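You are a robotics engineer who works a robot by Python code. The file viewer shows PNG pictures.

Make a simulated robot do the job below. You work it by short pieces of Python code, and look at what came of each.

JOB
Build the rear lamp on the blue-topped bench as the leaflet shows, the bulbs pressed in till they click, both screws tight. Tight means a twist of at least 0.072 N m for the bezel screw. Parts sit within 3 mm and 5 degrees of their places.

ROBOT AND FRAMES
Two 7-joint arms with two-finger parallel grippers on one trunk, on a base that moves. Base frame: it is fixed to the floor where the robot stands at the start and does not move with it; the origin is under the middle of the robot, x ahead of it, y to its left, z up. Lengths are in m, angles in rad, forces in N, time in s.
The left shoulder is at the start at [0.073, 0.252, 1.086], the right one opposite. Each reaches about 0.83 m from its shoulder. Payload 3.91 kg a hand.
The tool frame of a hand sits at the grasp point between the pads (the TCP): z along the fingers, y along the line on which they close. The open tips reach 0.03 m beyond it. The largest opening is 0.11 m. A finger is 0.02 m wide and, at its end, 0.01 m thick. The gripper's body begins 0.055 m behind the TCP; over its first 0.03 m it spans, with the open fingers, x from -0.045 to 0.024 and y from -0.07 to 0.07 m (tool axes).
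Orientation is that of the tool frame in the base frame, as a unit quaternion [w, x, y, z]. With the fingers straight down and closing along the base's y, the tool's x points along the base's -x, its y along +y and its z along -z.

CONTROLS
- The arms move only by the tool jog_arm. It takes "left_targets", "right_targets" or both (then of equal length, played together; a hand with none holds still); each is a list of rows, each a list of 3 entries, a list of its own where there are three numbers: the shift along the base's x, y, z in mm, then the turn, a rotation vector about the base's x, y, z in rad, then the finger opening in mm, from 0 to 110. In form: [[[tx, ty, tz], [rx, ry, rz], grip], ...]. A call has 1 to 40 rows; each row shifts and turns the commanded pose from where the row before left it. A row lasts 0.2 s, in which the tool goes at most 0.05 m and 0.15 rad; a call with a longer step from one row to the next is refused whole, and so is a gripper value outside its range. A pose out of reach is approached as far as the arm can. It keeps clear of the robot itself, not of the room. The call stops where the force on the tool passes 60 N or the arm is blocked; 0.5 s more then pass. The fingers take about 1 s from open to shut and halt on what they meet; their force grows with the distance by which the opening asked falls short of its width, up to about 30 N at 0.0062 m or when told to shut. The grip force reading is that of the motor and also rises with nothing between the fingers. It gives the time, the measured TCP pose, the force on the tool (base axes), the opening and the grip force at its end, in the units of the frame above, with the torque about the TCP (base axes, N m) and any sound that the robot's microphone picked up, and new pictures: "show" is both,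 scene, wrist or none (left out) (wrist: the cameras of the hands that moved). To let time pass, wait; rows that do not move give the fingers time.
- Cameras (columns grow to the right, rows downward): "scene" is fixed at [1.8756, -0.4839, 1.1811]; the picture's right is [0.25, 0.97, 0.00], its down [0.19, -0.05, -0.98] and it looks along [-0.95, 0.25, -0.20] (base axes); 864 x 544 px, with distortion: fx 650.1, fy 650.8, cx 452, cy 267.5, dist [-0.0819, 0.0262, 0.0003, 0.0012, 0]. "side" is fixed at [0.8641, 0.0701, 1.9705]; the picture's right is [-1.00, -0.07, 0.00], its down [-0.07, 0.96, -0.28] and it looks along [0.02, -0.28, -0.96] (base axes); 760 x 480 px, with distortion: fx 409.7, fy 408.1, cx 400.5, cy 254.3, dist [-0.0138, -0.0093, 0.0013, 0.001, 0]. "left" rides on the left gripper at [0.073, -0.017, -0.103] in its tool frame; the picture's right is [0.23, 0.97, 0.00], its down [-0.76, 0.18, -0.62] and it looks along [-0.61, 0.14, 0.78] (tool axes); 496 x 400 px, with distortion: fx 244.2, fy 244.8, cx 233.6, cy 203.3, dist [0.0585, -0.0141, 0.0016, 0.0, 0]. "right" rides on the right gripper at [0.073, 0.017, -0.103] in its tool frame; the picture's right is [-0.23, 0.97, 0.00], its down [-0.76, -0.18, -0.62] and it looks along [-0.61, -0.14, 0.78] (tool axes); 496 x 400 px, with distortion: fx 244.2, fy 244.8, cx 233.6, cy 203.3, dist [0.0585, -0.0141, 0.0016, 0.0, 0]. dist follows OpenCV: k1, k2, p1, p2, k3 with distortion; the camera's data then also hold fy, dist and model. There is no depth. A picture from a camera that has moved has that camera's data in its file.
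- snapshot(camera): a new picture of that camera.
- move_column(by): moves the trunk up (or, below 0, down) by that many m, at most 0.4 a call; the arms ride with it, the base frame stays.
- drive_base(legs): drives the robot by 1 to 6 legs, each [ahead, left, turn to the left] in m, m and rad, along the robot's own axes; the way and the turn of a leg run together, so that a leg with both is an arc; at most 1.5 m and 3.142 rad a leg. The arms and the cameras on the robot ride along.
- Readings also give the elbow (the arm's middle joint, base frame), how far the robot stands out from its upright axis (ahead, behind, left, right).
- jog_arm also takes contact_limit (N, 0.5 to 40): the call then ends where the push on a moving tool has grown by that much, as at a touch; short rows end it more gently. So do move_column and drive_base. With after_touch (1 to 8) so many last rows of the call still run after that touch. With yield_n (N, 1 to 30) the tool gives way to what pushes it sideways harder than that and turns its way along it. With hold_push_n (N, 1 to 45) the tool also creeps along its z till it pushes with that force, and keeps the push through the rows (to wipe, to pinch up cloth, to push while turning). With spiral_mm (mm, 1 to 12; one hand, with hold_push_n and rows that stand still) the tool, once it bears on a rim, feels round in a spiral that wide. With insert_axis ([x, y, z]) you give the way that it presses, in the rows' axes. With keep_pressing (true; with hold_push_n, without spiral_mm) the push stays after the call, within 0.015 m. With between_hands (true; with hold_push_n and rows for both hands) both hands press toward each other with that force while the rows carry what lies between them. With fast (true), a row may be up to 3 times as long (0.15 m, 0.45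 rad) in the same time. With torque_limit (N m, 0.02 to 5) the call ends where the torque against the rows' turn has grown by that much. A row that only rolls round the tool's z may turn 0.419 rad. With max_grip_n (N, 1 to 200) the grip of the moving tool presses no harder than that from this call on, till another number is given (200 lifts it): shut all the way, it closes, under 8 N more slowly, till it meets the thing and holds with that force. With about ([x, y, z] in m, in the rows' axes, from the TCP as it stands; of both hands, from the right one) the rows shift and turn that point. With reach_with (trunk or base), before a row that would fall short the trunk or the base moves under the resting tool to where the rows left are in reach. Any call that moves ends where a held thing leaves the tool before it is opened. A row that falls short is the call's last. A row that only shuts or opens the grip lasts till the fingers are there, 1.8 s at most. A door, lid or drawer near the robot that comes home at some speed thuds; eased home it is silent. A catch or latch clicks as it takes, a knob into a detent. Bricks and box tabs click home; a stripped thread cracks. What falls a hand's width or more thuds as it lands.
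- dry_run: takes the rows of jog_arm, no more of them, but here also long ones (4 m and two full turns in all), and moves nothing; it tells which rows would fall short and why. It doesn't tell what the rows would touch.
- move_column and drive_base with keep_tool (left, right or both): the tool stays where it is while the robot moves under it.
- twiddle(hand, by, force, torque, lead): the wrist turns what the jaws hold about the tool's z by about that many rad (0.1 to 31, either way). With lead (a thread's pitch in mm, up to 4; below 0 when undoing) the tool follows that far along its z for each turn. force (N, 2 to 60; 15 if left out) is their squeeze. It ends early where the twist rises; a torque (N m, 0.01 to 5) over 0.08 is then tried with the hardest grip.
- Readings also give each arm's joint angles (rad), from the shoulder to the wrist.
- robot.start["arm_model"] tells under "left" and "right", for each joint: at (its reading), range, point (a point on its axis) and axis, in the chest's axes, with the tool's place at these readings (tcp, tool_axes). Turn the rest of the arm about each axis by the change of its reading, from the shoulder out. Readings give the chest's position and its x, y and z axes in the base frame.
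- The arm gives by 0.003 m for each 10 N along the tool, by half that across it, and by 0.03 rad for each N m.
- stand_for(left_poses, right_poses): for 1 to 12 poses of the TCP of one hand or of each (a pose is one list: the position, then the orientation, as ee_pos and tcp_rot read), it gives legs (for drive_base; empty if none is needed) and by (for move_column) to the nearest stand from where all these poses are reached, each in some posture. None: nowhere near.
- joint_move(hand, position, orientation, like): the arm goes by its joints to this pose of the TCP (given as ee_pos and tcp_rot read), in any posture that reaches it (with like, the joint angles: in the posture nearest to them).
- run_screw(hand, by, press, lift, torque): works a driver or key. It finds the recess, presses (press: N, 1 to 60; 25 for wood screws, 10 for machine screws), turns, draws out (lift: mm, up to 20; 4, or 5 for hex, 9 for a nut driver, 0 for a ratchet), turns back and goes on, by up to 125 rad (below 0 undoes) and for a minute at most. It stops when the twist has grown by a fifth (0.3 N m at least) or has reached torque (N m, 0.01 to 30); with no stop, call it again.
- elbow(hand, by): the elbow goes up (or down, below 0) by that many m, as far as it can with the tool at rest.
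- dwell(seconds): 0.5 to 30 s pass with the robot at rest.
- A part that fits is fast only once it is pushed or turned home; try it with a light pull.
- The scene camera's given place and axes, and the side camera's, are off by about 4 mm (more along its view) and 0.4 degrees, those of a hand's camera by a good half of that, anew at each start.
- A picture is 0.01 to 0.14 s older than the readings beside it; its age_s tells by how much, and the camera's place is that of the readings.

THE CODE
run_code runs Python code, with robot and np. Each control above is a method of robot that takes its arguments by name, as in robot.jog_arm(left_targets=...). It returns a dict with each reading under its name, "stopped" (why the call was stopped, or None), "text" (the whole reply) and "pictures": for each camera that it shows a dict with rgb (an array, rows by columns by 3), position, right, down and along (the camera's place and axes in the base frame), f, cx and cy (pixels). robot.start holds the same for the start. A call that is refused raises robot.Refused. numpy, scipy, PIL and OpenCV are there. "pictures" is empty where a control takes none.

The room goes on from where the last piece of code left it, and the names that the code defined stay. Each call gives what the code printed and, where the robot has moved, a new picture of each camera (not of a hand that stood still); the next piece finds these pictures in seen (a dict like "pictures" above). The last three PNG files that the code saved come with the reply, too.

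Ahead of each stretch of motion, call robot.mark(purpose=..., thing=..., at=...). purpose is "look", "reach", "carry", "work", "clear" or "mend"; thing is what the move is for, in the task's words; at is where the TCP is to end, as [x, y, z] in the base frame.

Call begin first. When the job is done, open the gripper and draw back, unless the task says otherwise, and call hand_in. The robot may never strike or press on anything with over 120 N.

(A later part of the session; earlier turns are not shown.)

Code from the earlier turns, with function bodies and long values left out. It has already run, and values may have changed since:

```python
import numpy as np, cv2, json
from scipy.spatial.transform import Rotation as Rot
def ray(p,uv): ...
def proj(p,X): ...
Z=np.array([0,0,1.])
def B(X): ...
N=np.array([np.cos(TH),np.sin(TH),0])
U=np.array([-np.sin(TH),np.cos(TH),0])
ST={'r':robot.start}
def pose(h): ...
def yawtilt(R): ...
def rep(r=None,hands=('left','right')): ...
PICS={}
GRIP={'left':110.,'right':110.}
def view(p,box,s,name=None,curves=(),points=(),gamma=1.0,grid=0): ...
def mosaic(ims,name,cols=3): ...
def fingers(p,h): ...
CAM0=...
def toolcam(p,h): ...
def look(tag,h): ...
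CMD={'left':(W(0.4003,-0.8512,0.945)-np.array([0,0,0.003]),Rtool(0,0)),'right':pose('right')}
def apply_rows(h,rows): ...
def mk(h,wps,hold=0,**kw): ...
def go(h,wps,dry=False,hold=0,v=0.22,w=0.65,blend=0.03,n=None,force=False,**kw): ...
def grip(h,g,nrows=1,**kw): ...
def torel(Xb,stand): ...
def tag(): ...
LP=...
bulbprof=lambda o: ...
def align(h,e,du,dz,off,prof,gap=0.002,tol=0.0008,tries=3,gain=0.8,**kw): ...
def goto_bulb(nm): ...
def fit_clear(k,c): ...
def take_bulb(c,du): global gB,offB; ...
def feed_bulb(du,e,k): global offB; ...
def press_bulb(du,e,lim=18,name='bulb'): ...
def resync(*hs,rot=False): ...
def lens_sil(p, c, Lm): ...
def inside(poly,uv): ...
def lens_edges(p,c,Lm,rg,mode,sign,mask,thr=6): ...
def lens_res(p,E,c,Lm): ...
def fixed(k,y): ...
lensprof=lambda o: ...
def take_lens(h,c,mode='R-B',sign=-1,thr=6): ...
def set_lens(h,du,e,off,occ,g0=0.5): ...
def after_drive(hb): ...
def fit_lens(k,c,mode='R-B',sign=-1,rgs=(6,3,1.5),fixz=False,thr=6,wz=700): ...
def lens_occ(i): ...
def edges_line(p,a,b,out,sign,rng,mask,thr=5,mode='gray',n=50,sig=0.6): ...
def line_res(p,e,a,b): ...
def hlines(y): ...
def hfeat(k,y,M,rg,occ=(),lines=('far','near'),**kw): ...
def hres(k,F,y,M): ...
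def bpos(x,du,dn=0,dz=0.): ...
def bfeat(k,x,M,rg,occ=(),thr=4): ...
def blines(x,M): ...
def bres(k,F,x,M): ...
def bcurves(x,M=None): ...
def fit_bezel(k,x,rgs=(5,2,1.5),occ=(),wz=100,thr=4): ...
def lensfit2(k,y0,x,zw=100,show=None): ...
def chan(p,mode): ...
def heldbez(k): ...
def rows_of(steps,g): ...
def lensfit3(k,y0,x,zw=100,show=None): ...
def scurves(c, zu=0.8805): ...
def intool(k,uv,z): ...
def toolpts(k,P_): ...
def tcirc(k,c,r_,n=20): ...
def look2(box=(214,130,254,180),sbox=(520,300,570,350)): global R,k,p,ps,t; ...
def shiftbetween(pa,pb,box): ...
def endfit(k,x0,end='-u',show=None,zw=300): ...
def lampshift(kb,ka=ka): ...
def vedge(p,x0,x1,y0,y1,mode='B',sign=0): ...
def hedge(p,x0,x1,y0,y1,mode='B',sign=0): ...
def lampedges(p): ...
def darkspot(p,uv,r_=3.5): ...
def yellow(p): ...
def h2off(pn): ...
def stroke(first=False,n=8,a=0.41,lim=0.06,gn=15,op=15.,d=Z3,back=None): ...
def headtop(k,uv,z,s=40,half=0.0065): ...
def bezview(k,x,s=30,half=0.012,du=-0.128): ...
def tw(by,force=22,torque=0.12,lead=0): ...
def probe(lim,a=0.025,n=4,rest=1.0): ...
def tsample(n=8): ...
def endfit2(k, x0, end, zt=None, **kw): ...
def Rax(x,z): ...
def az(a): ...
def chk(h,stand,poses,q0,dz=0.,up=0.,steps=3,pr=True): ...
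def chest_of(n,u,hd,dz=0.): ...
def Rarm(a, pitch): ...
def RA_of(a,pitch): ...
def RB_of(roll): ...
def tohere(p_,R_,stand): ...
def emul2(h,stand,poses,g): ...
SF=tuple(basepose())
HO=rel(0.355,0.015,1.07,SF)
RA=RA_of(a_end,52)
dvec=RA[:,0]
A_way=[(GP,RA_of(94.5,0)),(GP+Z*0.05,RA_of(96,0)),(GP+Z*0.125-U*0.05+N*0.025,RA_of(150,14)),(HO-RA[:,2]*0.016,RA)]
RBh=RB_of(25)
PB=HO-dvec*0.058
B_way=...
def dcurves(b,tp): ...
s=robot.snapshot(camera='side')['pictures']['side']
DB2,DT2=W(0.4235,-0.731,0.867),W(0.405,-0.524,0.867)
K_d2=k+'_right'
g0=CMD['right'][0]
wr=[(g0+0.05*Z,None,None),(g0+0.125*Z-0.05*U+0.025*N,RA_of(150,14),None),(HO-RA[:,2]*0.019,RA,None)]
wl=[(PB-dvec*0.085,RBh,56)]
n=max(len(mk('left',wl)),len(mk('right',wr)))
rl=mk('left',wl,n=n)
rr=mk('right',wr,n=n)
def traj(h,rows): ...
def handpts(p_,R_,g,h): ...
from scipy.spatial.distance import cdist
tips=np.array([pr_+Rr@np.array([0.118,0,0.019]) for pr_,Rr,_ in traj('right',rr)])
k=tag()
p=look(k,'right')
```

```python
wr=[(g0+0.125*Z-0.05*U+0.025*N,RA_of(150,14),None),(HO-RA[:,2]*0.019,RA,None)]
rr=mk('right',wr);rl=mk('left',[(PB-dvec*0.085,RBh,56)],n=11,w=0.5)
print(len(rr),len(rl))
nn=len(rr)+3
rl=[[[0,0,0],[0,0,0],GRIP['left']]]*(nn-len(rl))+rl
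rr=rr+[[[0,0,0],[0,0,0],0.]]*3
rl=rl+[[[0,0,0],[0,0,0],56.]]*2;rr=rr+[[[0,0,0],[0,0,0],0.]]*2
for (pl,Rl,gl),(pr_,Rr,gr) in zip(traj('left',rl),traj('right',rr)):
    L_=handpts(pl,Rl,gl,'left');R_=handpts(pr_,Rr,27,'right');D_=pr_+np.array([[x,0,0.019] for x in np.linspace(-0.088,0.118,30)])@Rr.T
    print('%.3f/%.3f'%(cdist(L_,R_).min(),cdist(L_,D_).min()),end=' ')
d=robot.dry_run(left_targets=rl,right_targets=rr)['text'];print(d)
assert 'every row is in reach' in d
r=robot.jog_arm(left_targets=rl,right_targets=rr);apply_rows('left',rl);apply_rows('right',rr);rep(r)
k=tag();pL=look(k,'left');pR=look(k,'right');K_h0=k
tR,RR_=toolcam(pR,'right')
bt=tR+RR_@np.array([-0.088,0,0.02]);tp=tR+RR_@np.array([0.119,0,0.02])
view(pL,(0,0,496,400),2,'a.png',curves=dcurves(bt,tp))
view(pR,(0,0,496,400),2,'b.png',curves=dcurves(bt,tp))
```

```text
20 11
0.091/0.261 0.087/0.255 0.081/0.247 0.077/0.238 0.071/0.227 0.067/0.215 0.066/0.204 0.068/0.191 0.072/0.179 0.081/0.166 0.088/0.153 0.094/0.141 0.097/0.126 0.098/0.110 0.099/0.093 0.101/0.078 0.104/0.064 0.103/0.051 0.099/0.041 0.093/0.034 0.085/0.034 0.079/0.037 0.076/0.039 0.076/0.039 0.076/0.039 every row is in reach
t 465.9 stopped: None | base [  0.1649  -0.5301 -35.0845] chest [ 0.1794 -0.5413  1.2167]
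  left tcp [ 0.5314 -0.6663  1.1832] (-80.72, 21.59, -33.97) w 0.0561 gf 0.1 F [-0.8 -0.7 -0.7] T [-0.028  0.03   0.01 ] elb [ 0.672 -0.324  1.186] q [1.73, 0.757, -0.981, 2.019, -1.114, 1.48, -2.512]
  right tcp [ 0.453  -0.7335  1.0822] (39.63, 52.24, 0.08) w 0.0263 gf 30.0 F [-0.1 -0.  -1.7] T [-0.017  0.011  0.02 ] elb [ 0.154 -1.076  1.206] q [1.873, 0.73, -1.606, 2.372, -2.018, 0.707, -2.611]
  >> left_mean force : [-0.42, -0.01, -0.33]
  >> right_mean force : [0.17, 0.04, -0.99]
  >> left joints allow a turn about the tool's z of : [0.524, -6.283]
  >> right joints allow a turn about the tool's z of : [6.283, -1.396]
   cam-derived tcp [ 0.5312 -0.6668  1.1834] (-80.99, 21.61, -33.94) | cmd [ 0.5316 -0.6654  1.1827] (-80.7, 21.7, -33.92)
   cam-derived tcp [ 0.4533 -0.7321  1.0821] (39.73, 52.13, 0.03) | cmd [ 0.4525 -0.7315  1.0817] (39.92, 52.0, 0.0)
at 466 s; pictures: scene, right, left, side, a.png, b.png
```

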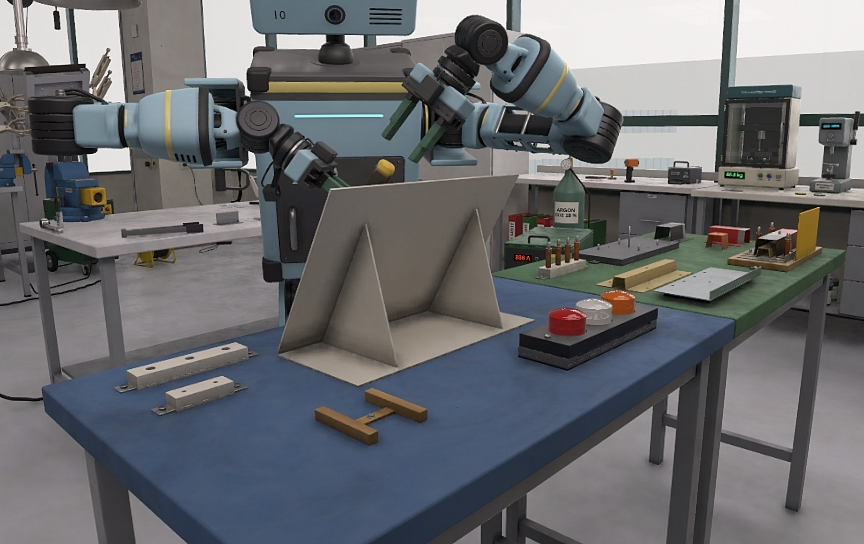

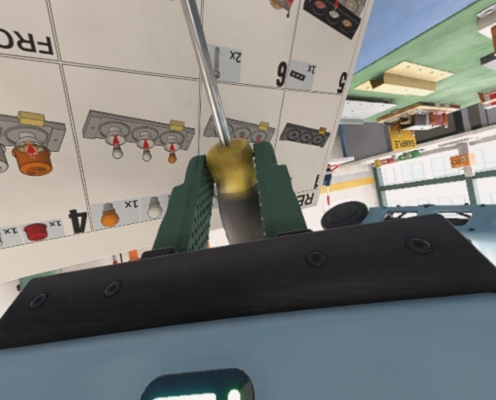

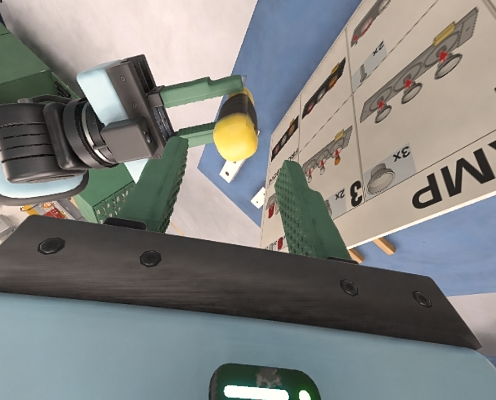

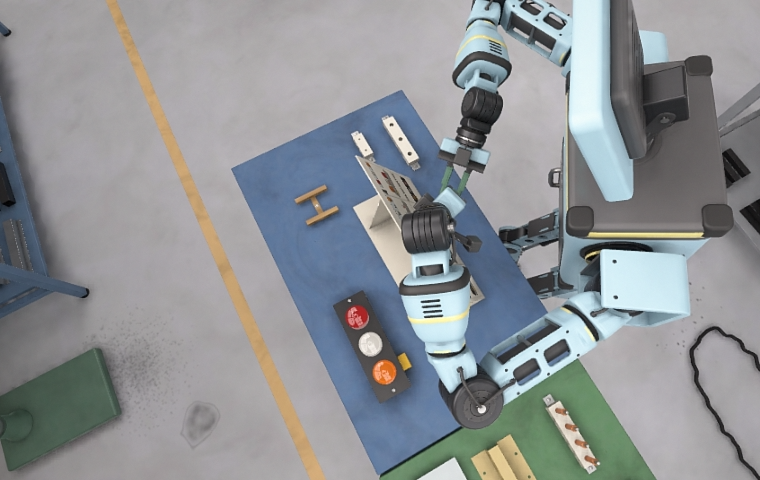

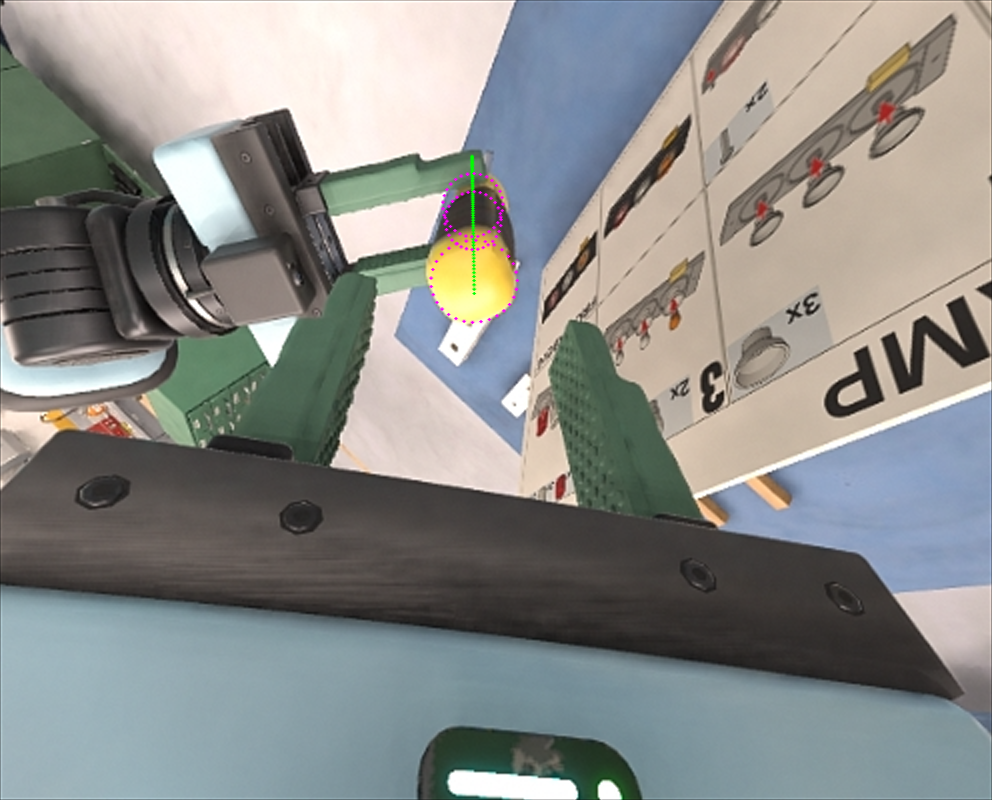

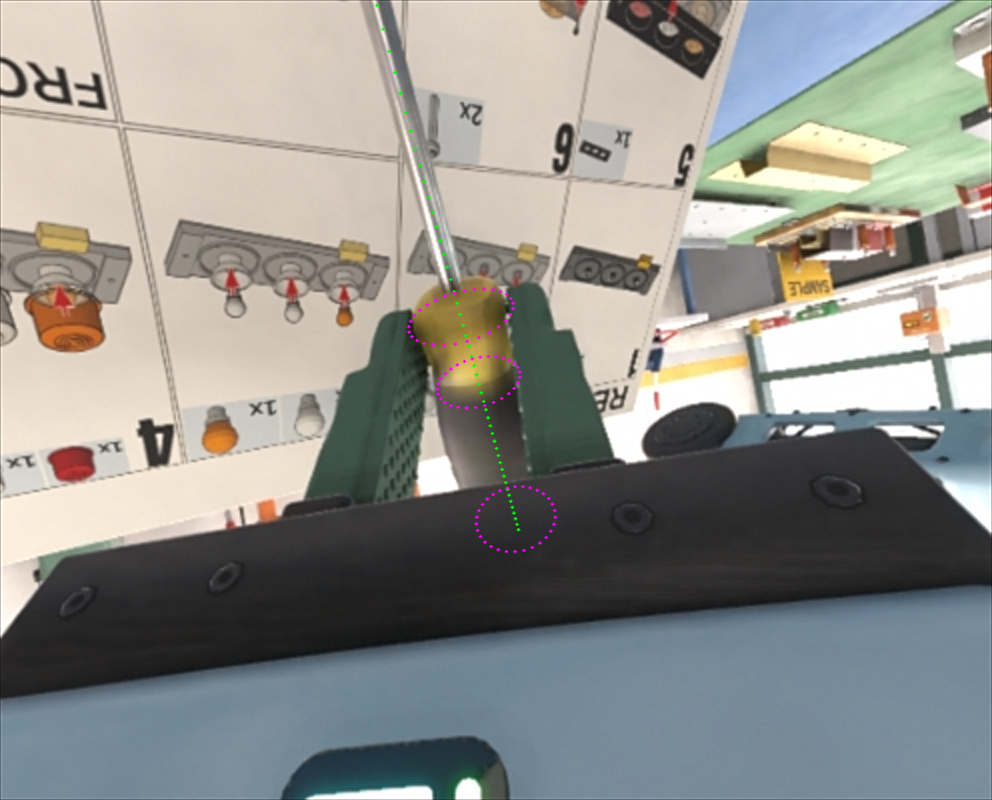

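```python
pS=robot.snapshot(camera='scene')['pictures']['scene'];pD=robot.snapshot(camera='side')['pictures']['side']
view(pL,(200,60,280,170),9,'a.png',grid=10)
mosaic([view(pS,(350,140,420,200),10,grid=10,curves=dcurves(bt,tp)),view(pD,(430,150,500,220),9,grid=10,curves=dcurves(bt,tp))],'b.png')
view(pR,(170,0,280,210),5,'c.png',grid=10)
print(proj(pL,[bt,tp]))
```

```text
[[236.6336 146.2612]
 [235.5636  77.5997]]
at 466 s; pictures: a.png, b.png, c.png
```

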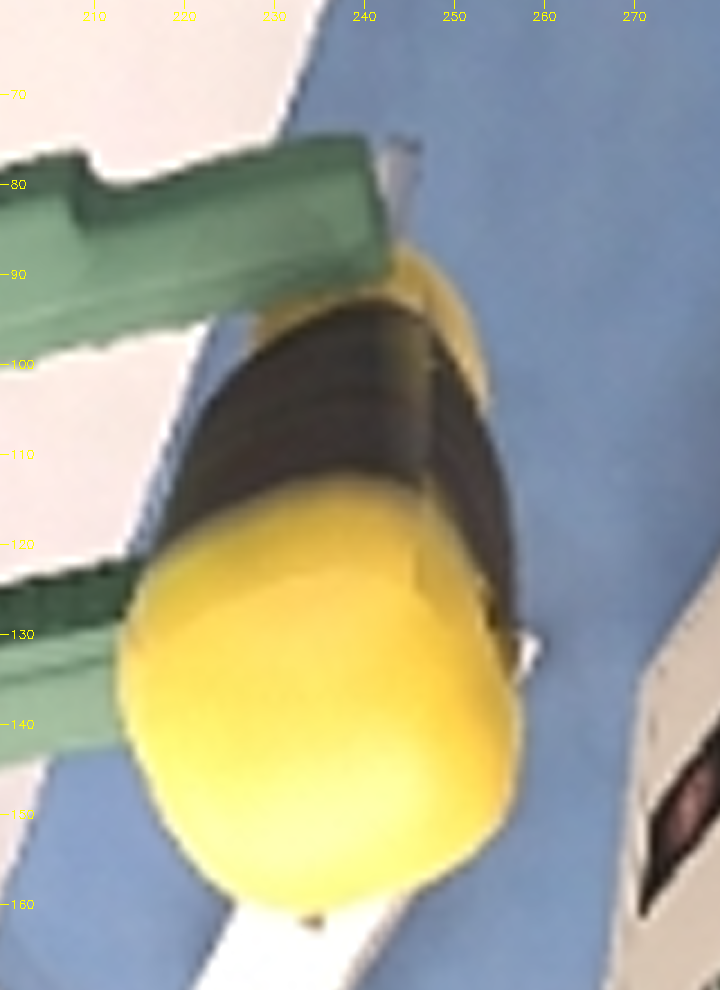

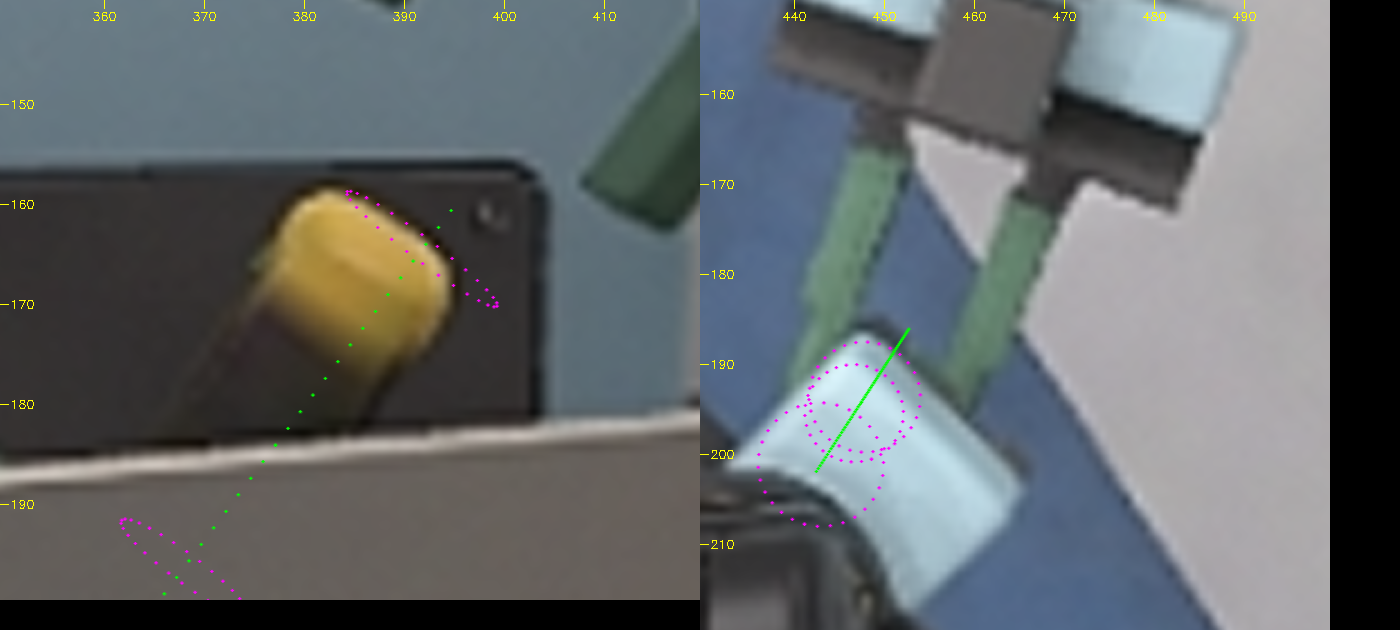

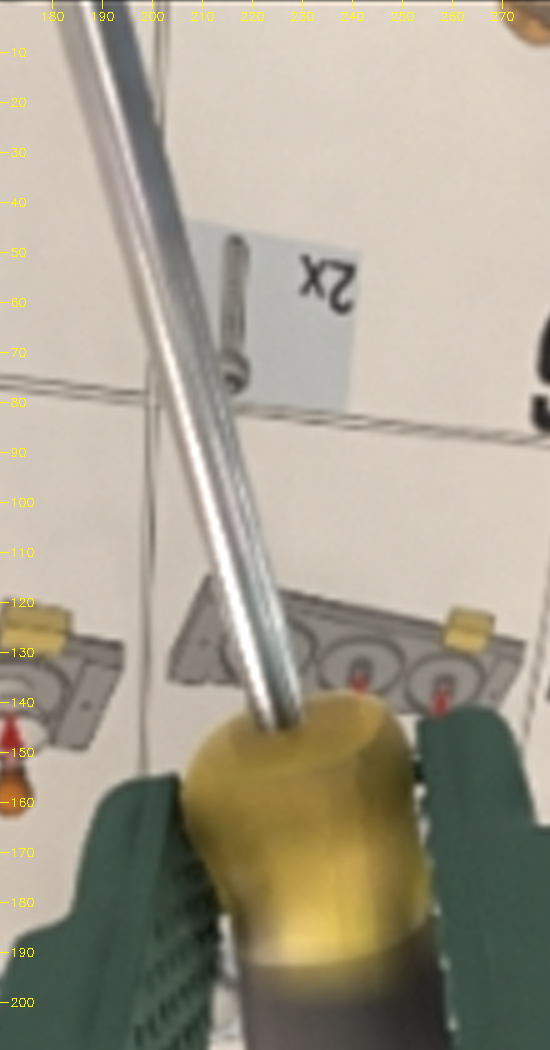

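```python
tL,RL_=toolcam(pL,'left')
def ontoolx(p,uv,t,R,x):
    o,d=ray(p,uv);o=R.T@(o-t);d=R.T@d;return o+d*(x-o[0])/d[0]
print('tip in right frame',ontoolx(pL,(244,75.5),tR,RR_,0.119),ontoolx(pL,(244,75.5),tR,RR_,0.112))
print('butt',ontoolx(pL,(235,138),tR,RR_,-0.074),ontoolx(pL,(235,138),tR,RR_,-0.068))
print('collar',ontoolx(pL,(240.5,100),tR,RR_,0.010))
for uv in[(189,0),(225.5,143),(238,195),(246,240)]:
    o,d=ray(pR,uv);o=RR_.T@(o-tR);d=RR_.T@d;print(uv,[ (o+d*(z-o[2])/d[2]).round(4) for z in(0.02,0.026)])
for roll in(25,10,0):
    Rb=RB_of(roll);print(roll,Rot.from_matrix(RL_.T@Rb).as_rotvec(degrees=True).round(1))
    go('left',[(PB-dvec*0.05,Rb,56),(PB,Rb,56)],dry=True)
print(robot.start['arm_model']['left'])
view(pL,(100,60,380,280),4,'a.png',curves=fingers(pL,'left')+[tL+np.linspace(0,0.26,27)[:,None]*RL_[:,2]])
```

```text
tip in right frame [0.119  0.0001 0.0315] [0.112  0.0015 0.0316]
butt [-0.074   0.0001  0.0189] [-0.068  -0.0025  0.0184]
collar [0.01   0.0016 0.025 ]
(189, 0) [array([0.0774, 0.0006, 0.02  ]), array([ 0.0777, -0.0002,  0.026 ])]
(225.5, 143) [array([ 0.0186, -0.0002,  0.02  ]), array([ 0.016, -0.001,  0.026])]
(238, 195) [array([-0.0168, -0.0012,  0.02  ]), array([-0.0212, -0.0021,  0.026 ])]
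(246, 240) [array([-0.0581, -0.0044,  0.02  ]), array([-0.0645, -0.0054,  0.026 ])]
25 [-0.1 -0.2 -0.2]
DRY 4 every row is in reach
10 [ -0.1  -0.3 -15.2]
DRY 5 every row is in reach
0 [ -0.   -0.3 -25.2]
DRY 6 every row is in reach
{'at': [2.27312, 0.75154, -1.15541, 1.93487, -1.2432, 2.00992, -1.85825], 'range': [[-1.15192, 2.96706], [-0.40143, 2.56563], [-2.56563, 2.56563], [0.03491, 2.51327], [-2.86234, 2.86234], [-2.00713, 2.00713], [-3.00197, 3.00197]], 'point': [[0.02, 0.182, 0.0], [0.02, 0.252, 0.0], [0.0757, 0.3202, 0.0471], [0.2121, 0.4592, 0.1784], [0.2304, 0.3858, 0.2481], [0.2311, 0.2046, 0.3519], [0.2592, 0.2045, 0.3046]], 'axis': [[0.0, -1.0, 0.0], [-0.646, 0.0, 0.7633], [-0.5577, -0.6827, -0.472], [0.8014, -0.2949, -0.5204], [-0.0033, 0.8678, -0.4969], [0.8242, 0.2838, 0.4901], [-0.5112, 0.0002, 0.8595]], 'slides': [False, False, False, False, False, False, False], 'tcp': [0.3282, 0.2045, 0.1886], 'tool_axes': [[-0.8595, -0.0002, -0.5112], [-0.0001, 1.0, -0.0003], [0.5112, -0.0002, -0.8595]]}
at 466 s; pictures: scene, side, a.png
```

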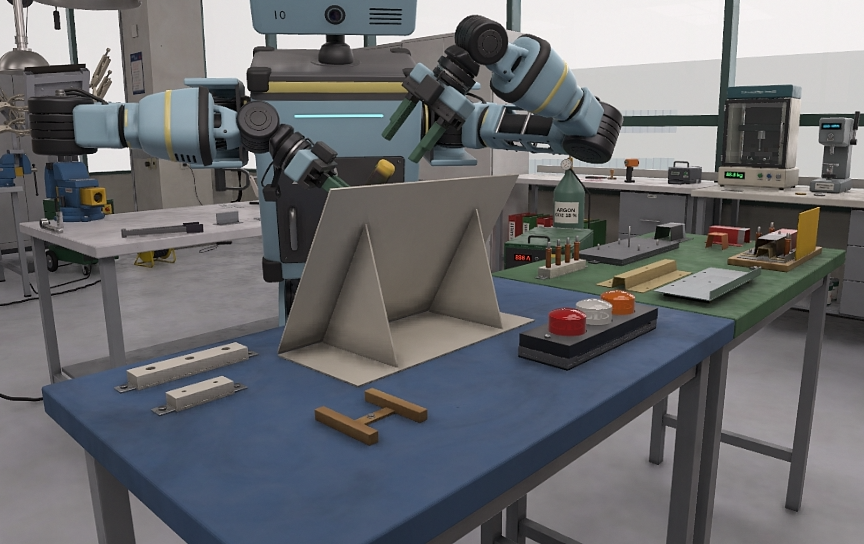

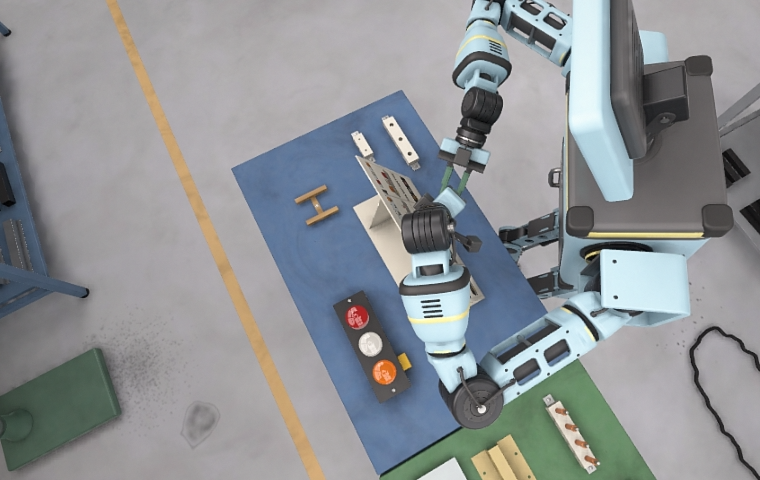

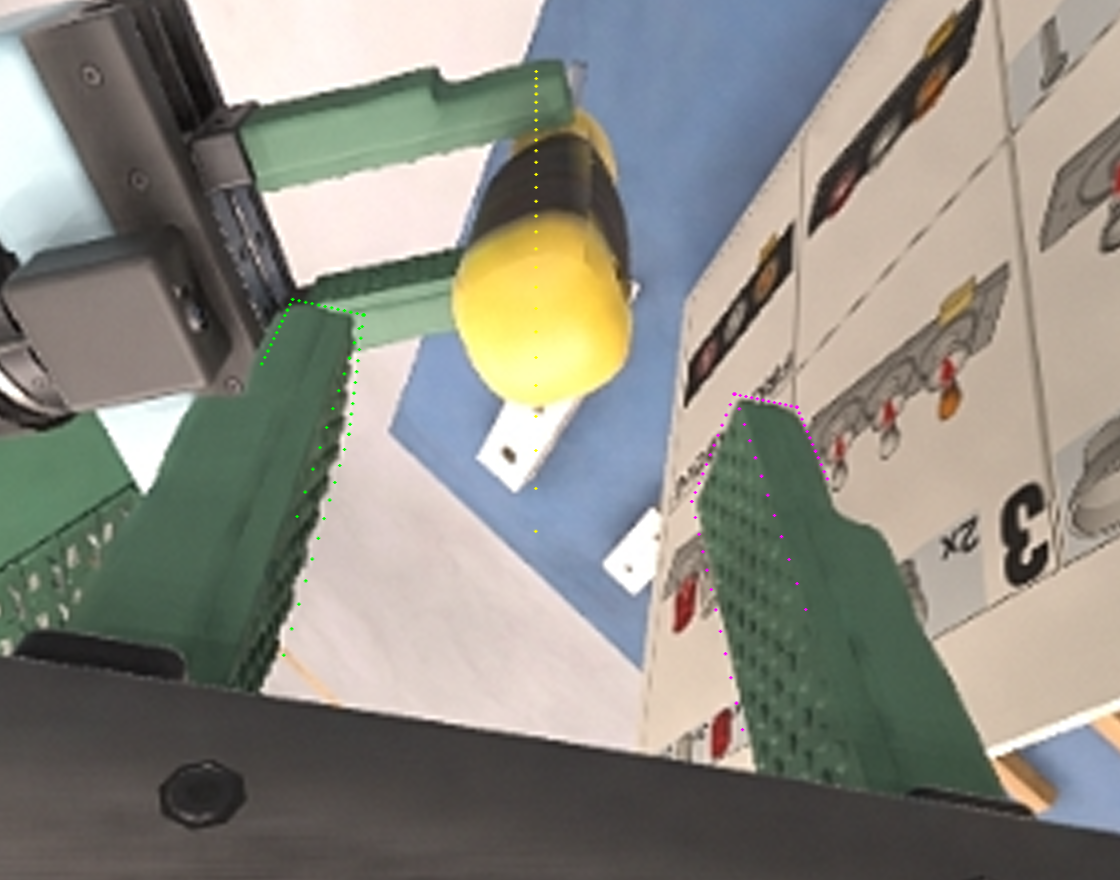

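```python
ax=lambda x: np.array([x,0,0.0237+0.0653*x])
dv=RR_@np.array([1,0,0.0653]);dv/=np.linalg.norm(dv)
def RBn(roll):
    side=RR_[:,1]*-np.sign(RR_[:,1]@az(SF[2]));oth=np.cross(dv,side);oth*=np.sign(oth@RR_[:,2])
    return Rax(np.cos(np.radians(roll))*side+np.sin(np.radians(roll))*oth,dv)
PBn=tR+RR_@ax(-0.052)
offL=CMD['left'][0]-tL
print(B(PBn),B(PB),B(offL))
q0=ST['r']['left_joint angles']
for roll in(0,4):
    chk('left',SF,[(tL,RL_),(PBn-dv*0.065,RBn(roll)),(PBn,RBn(roll))],q0,steps=1)
    go('left',[(PBn-dv*0.068,RBn(roll),54),(PBn,RBn(roll),50)],dry=True)
```

```text
[ 0.4902 -0.7015  1.1107] [ 0.4914 -0.699   1.1157] [ 0.0004  0.0014 -0.0007]
  tcp [ 0.531 -0.667  1.183] err 0.000 clr 0.055 D 0.391 wrist rel [0.41 0.21 1.33] q [ 2.16  0.85 -1.52  2.02 -0.88  1.19 -2.69]
  tcp [ 0.518 -0.678  1.164] err 0.000 clr 0.051 D 0.385 wrist rel [0.4  0.18 1.32] q [ 2.12  0.79 -1.5   2.05 -0.99  1.2  -2.16]
  tcp [ 0.49  -0.701  1.111] err 0.000 clr 0.042 D 0.371 wrist rel [0.39 0.15 1.27] q [ 2.    0.71 -1.51  2.1  -1.16  1.1  -2.07]
DRY 7 every row is in reach
  tcp [ 0.531 -0.667  1.183] err 0.000 clr 0.055 D 0.391 wrist rel [0.41 0.21 1.33] q [ 2.16  0.85 -1.52  2.02 -0.88  1.19 -2.69]
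  tcp [ 0.518 -0.678  1.164] err 0.000 clr 0.051 D 0.385 wrist rel [0.4  0.18 1.32] q [ 2.12  0.79 -1.5   2.05 -0.99  1.2  -2.23]
  tcp [ 0.49  -0.701  1.111] err 0.000 clr 0.042 D 0.371 wrist rel [0.39 0.15 1.27] q [ 2.    0.71 -1.51  2.1  -1.16  1.1  -2.13]
DRY 6 every row is in reach
at 466 s; pictures: scene, side
```

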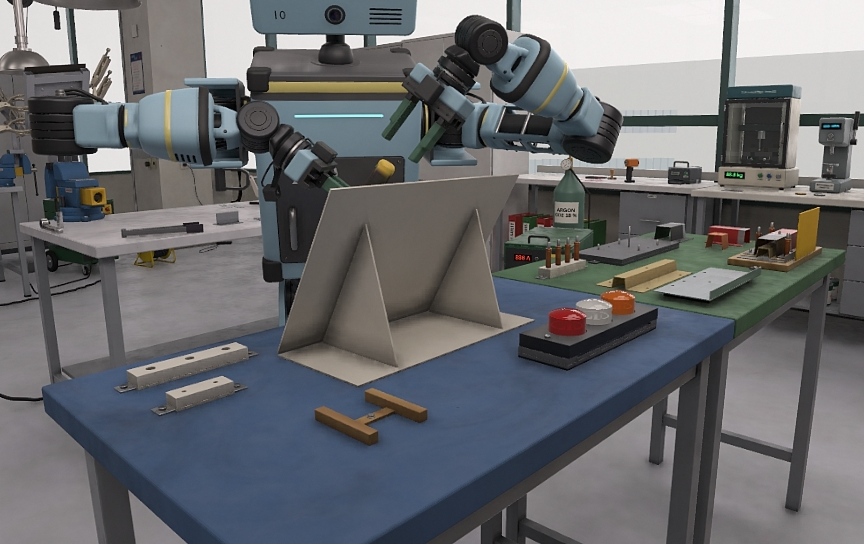

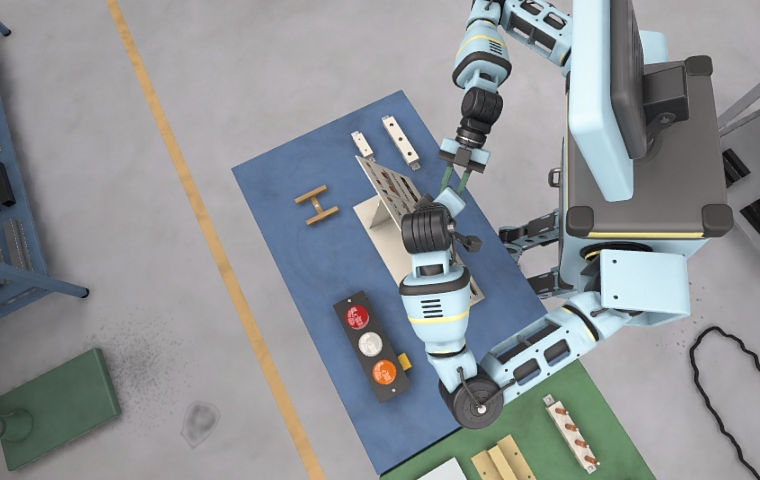

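```python
robot.mark(purpose='reach',thing='screwdriver (butt, from behind)',at=[float(v) for v in PBn])
r=go('left',[(PBn-dv*0.062,RBn(0),54),(PBn,RBn(0),50)],v=0.08,w=0.55,blend=0.015,hold=2)
k=tag();pL=look(k,'left');pR=look(k,'right');K_h1=k
tL,RL_=toolcam(pL,'left');tR,RR_=toolcam(pR,'right')
print('left in right frame',RR_.T@(tL-tR),'want',ax(-0.052),'z',RR_.T@RL_[:,2])
bt=tR+RR_@ax(-0.087);tp=tR+RR_@ax(0.119)
view(pL,(130,40,360,280),4,'a.png',curves=fingers(pL,'left')+[tL+np.linspace(0,0.17,18)[:,None]*RL_[:,2]],grid=10)
view(pR,(130,80,360,280),4,'b.png')
```

```text
t 468.4 stopped: None | base [  0.1649  -0.5301 -35.0845] chest [ 0.1794 -0.5413  1.2167]
  left tcp [ 0.4909 -0.7023  1.1114] (-50.26, 0.32, -33.98) w 0.0505 gf 0.1 F [0.1 0.5 0.3] T [-0.014 -0.003 -0.01 ] elb [ 0.674 -0.358  1.172] q [1.707, 0.656, -1.176, 2.093, -1.318, 1.342, -1.979]
  >> left_mean force : [-0.35, 0.04, 0.09]
  >> right_mean force : [-0.13, 0.36, -0.58]
  >> left joints allow a turn about the tool's z of : [1.047, -6.109]
   cam-derived tcp [ 0.4896 -0.703   1.1113] (-50.21, -0.0, -34.01) | cmd [ 0.4902 -0.7015  1.1107] (-50.25, -0.04, -34.13)
   cam-derived tcp [ 0.4533 -0.7321  1.0822] (39.73, 52.13, 0.03) | cmd [ 0.4525 -0.7315  1.0817] (39.92, 52.0, 0.0)
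left in right frame [-0.0515 -0.0008  0.0188] want [-0.052   0.      0.0203] z [ 0.9977 -0.0009  0.0672]
at 468 s; pictures: scene, left, side, a.png, b.png
```

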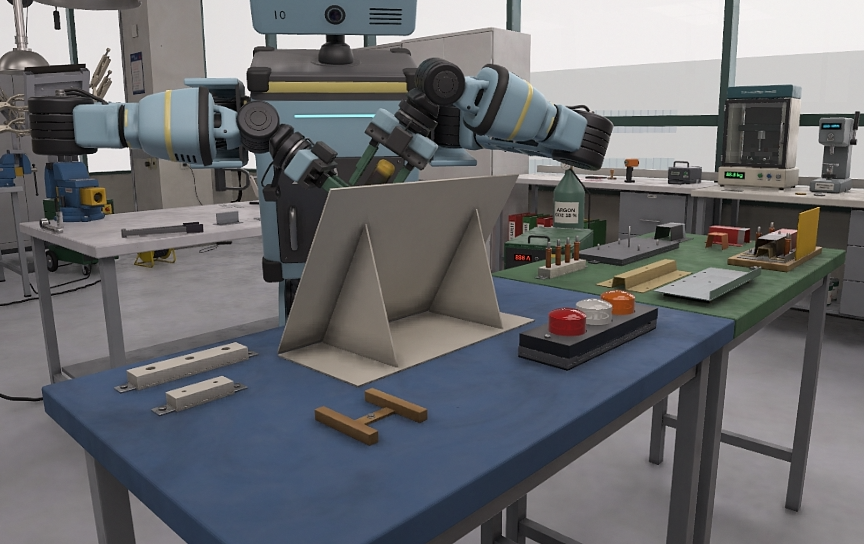

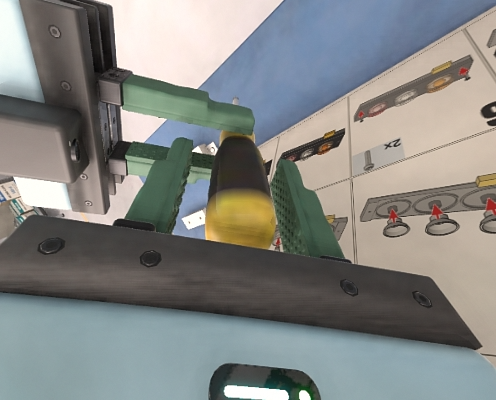

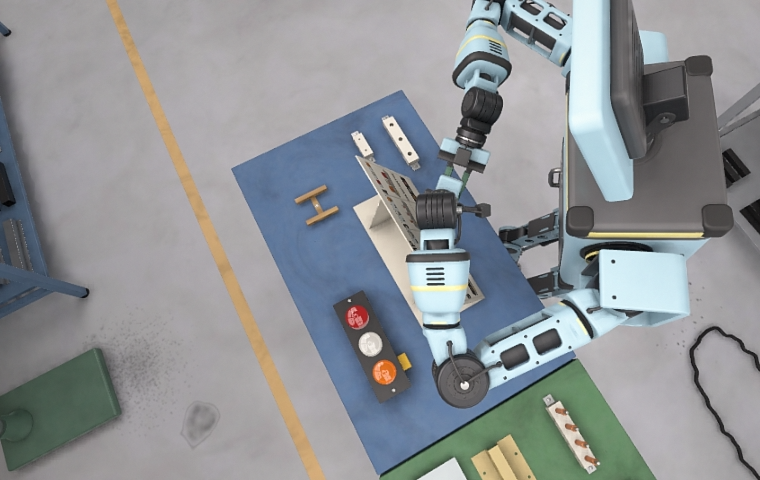

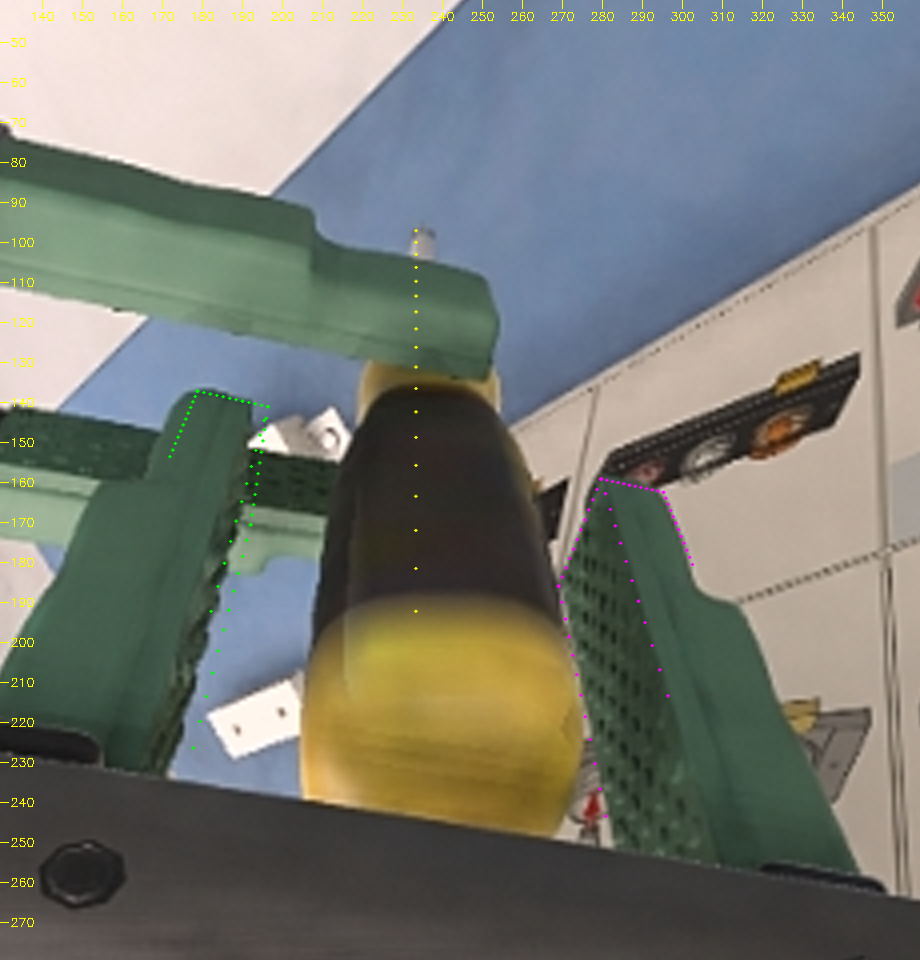

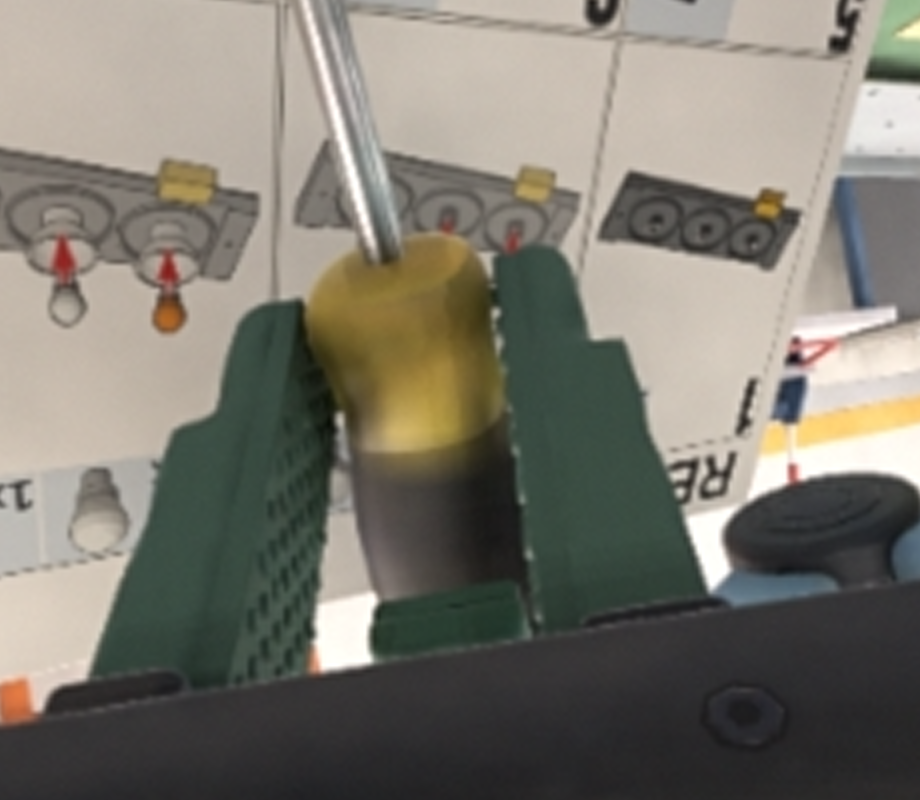

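```python
for uv in[(223,234),(261,229),(242,231)]:
    print(uv,ontoolx(pR,uv,tR,RR_,-0.0215))
view(pR,(180,170,300,270),8,'a.png',curves=[tL+np.array([[x,y,0.03] for x in np.linspace(-.01,.01,9) for y in(-0.025,-0.035)])@RL_.T]+fingers(pR,'right'),grid=10,gamma=0.7)
```

```text
(223, 234) [-0.0215 -0.0112 -0.0071]
(261, 229) [-0.0215  0.0101 -0.0081]
(242, 231) [-0.0215 -0.0004 -0.0072]
at 468 s; pictures: a.png
```

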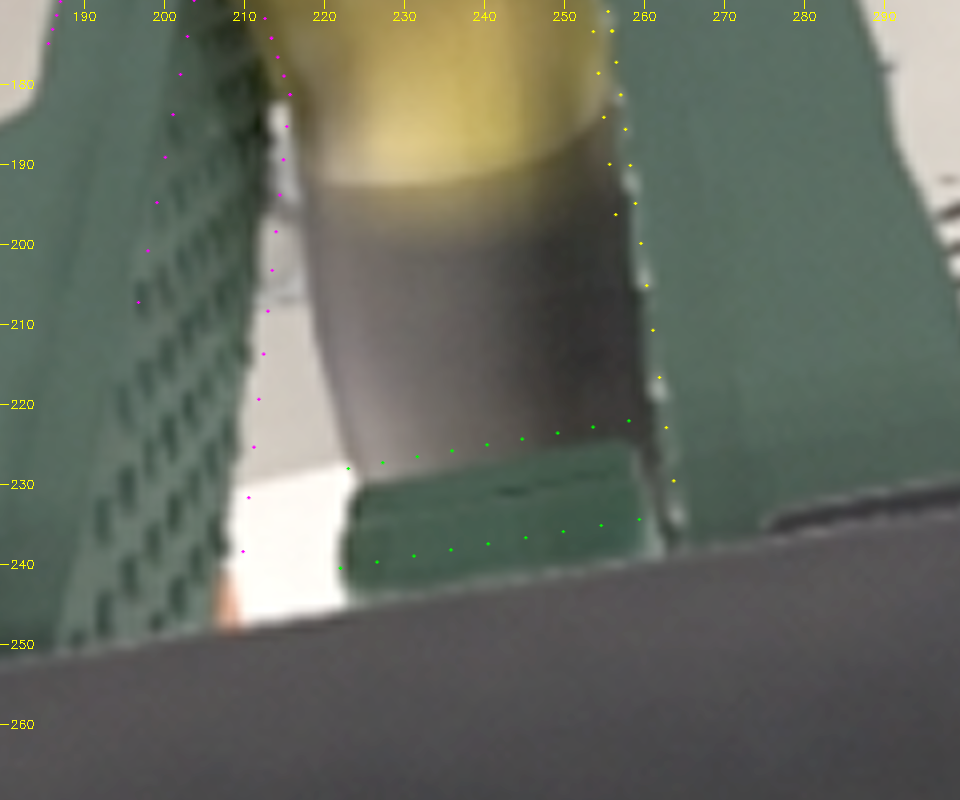

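```python
d_=RL_[:,1]*0.0025
rows=[[[float(v) for v in d_*1000],[0,0,0],44.],[[0,0,0],[0,0,0],40.],[[0,0,0],[0,0,0],0.],[[0,0,0],[0,0,0],0.]]
r=robot.jog_arm(left_targets=rows,max_grip_n=200);apply_rows('left',rows);rep(r)
k=tag();pL=look(k,'left');pR=look(k,'right');K_h2=k
tL,RL_=toolcam(pL,'left');tR,RR_=toolcam(pR,'right')
print('left in right frame',RR_.T@(tL-tR),'want',ax(-0.052),'z',RR_.T@RL_[:,2])
view(pL,(130,40,360,280),4,'a.png',curves=fingers(pL,'left')+[tL+np.linspace(0,0.17,18)[:,None]*RL_[:,2]],grid=10)
HOL=(CMD['left'][0].copy(),CMD['left'][1].copy());HOR=(CMD['right'][0].copy(),CMD['right'][1].copy())
```

```text
t 469.7 stopped: None | base [  0.1649  -0.5301 -35.0845] chest [ 0.1794 -0.5413  1.2167]
  left tcp [ 0.4923 -0.7012  1.1098] (-50.43, 0.53, -33.95) w 0.029 gf 30.4 F [ 0.1 -0.3  0.6] T [ 0.005  0.008 -0.02 ] elb [ 0.671 -0.358  1.172] q [1.702, 0.663, -1.175, 2.094, -1.316, 1.342, -1.988]
  right tcp [ 0.4532 -0.7335  1.0821] (39.63, 52.24, 0.08) w 0.0263 gf 29.8 F [ 0.6  0.1 -1.4] T [-0.008  0.005  0.   ] elb [ 0.158 -1.075  1.207] q [1.873, 0.73, -1.606, 2.372, -2.018, 0.707, -2.611]
  >> left_mean force : [0.1, -0.24, 0.28]
  >> right_mean force : [-0.05, 0.25, -1.03]
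  >> left joints allow a turn about the tool's z of : [1.047, -6.109]
   cam-derived tcp [ 0.491  -0.7017  1.1101] (-50.38, 0.28, -34.09) | cmd [ 0.4918 -0.7002  1.1093] (-50.25, -0.04, -34.13)
   cam-derived tcp [ 0.4534 -0.732   1.082 ] (39.73, 52.12, 0.04) | cmd [ 0.4525 -0.7315  1.0817] (39.92, 52.0, 0.0)
left in right frame [-0.0519 -0.0007  0.0208] want [-0.052   0.      0.0203] z [ 0.9978 -0.0035  0.0661]
at 470 s; pictures: scene, left, side, a.png
```

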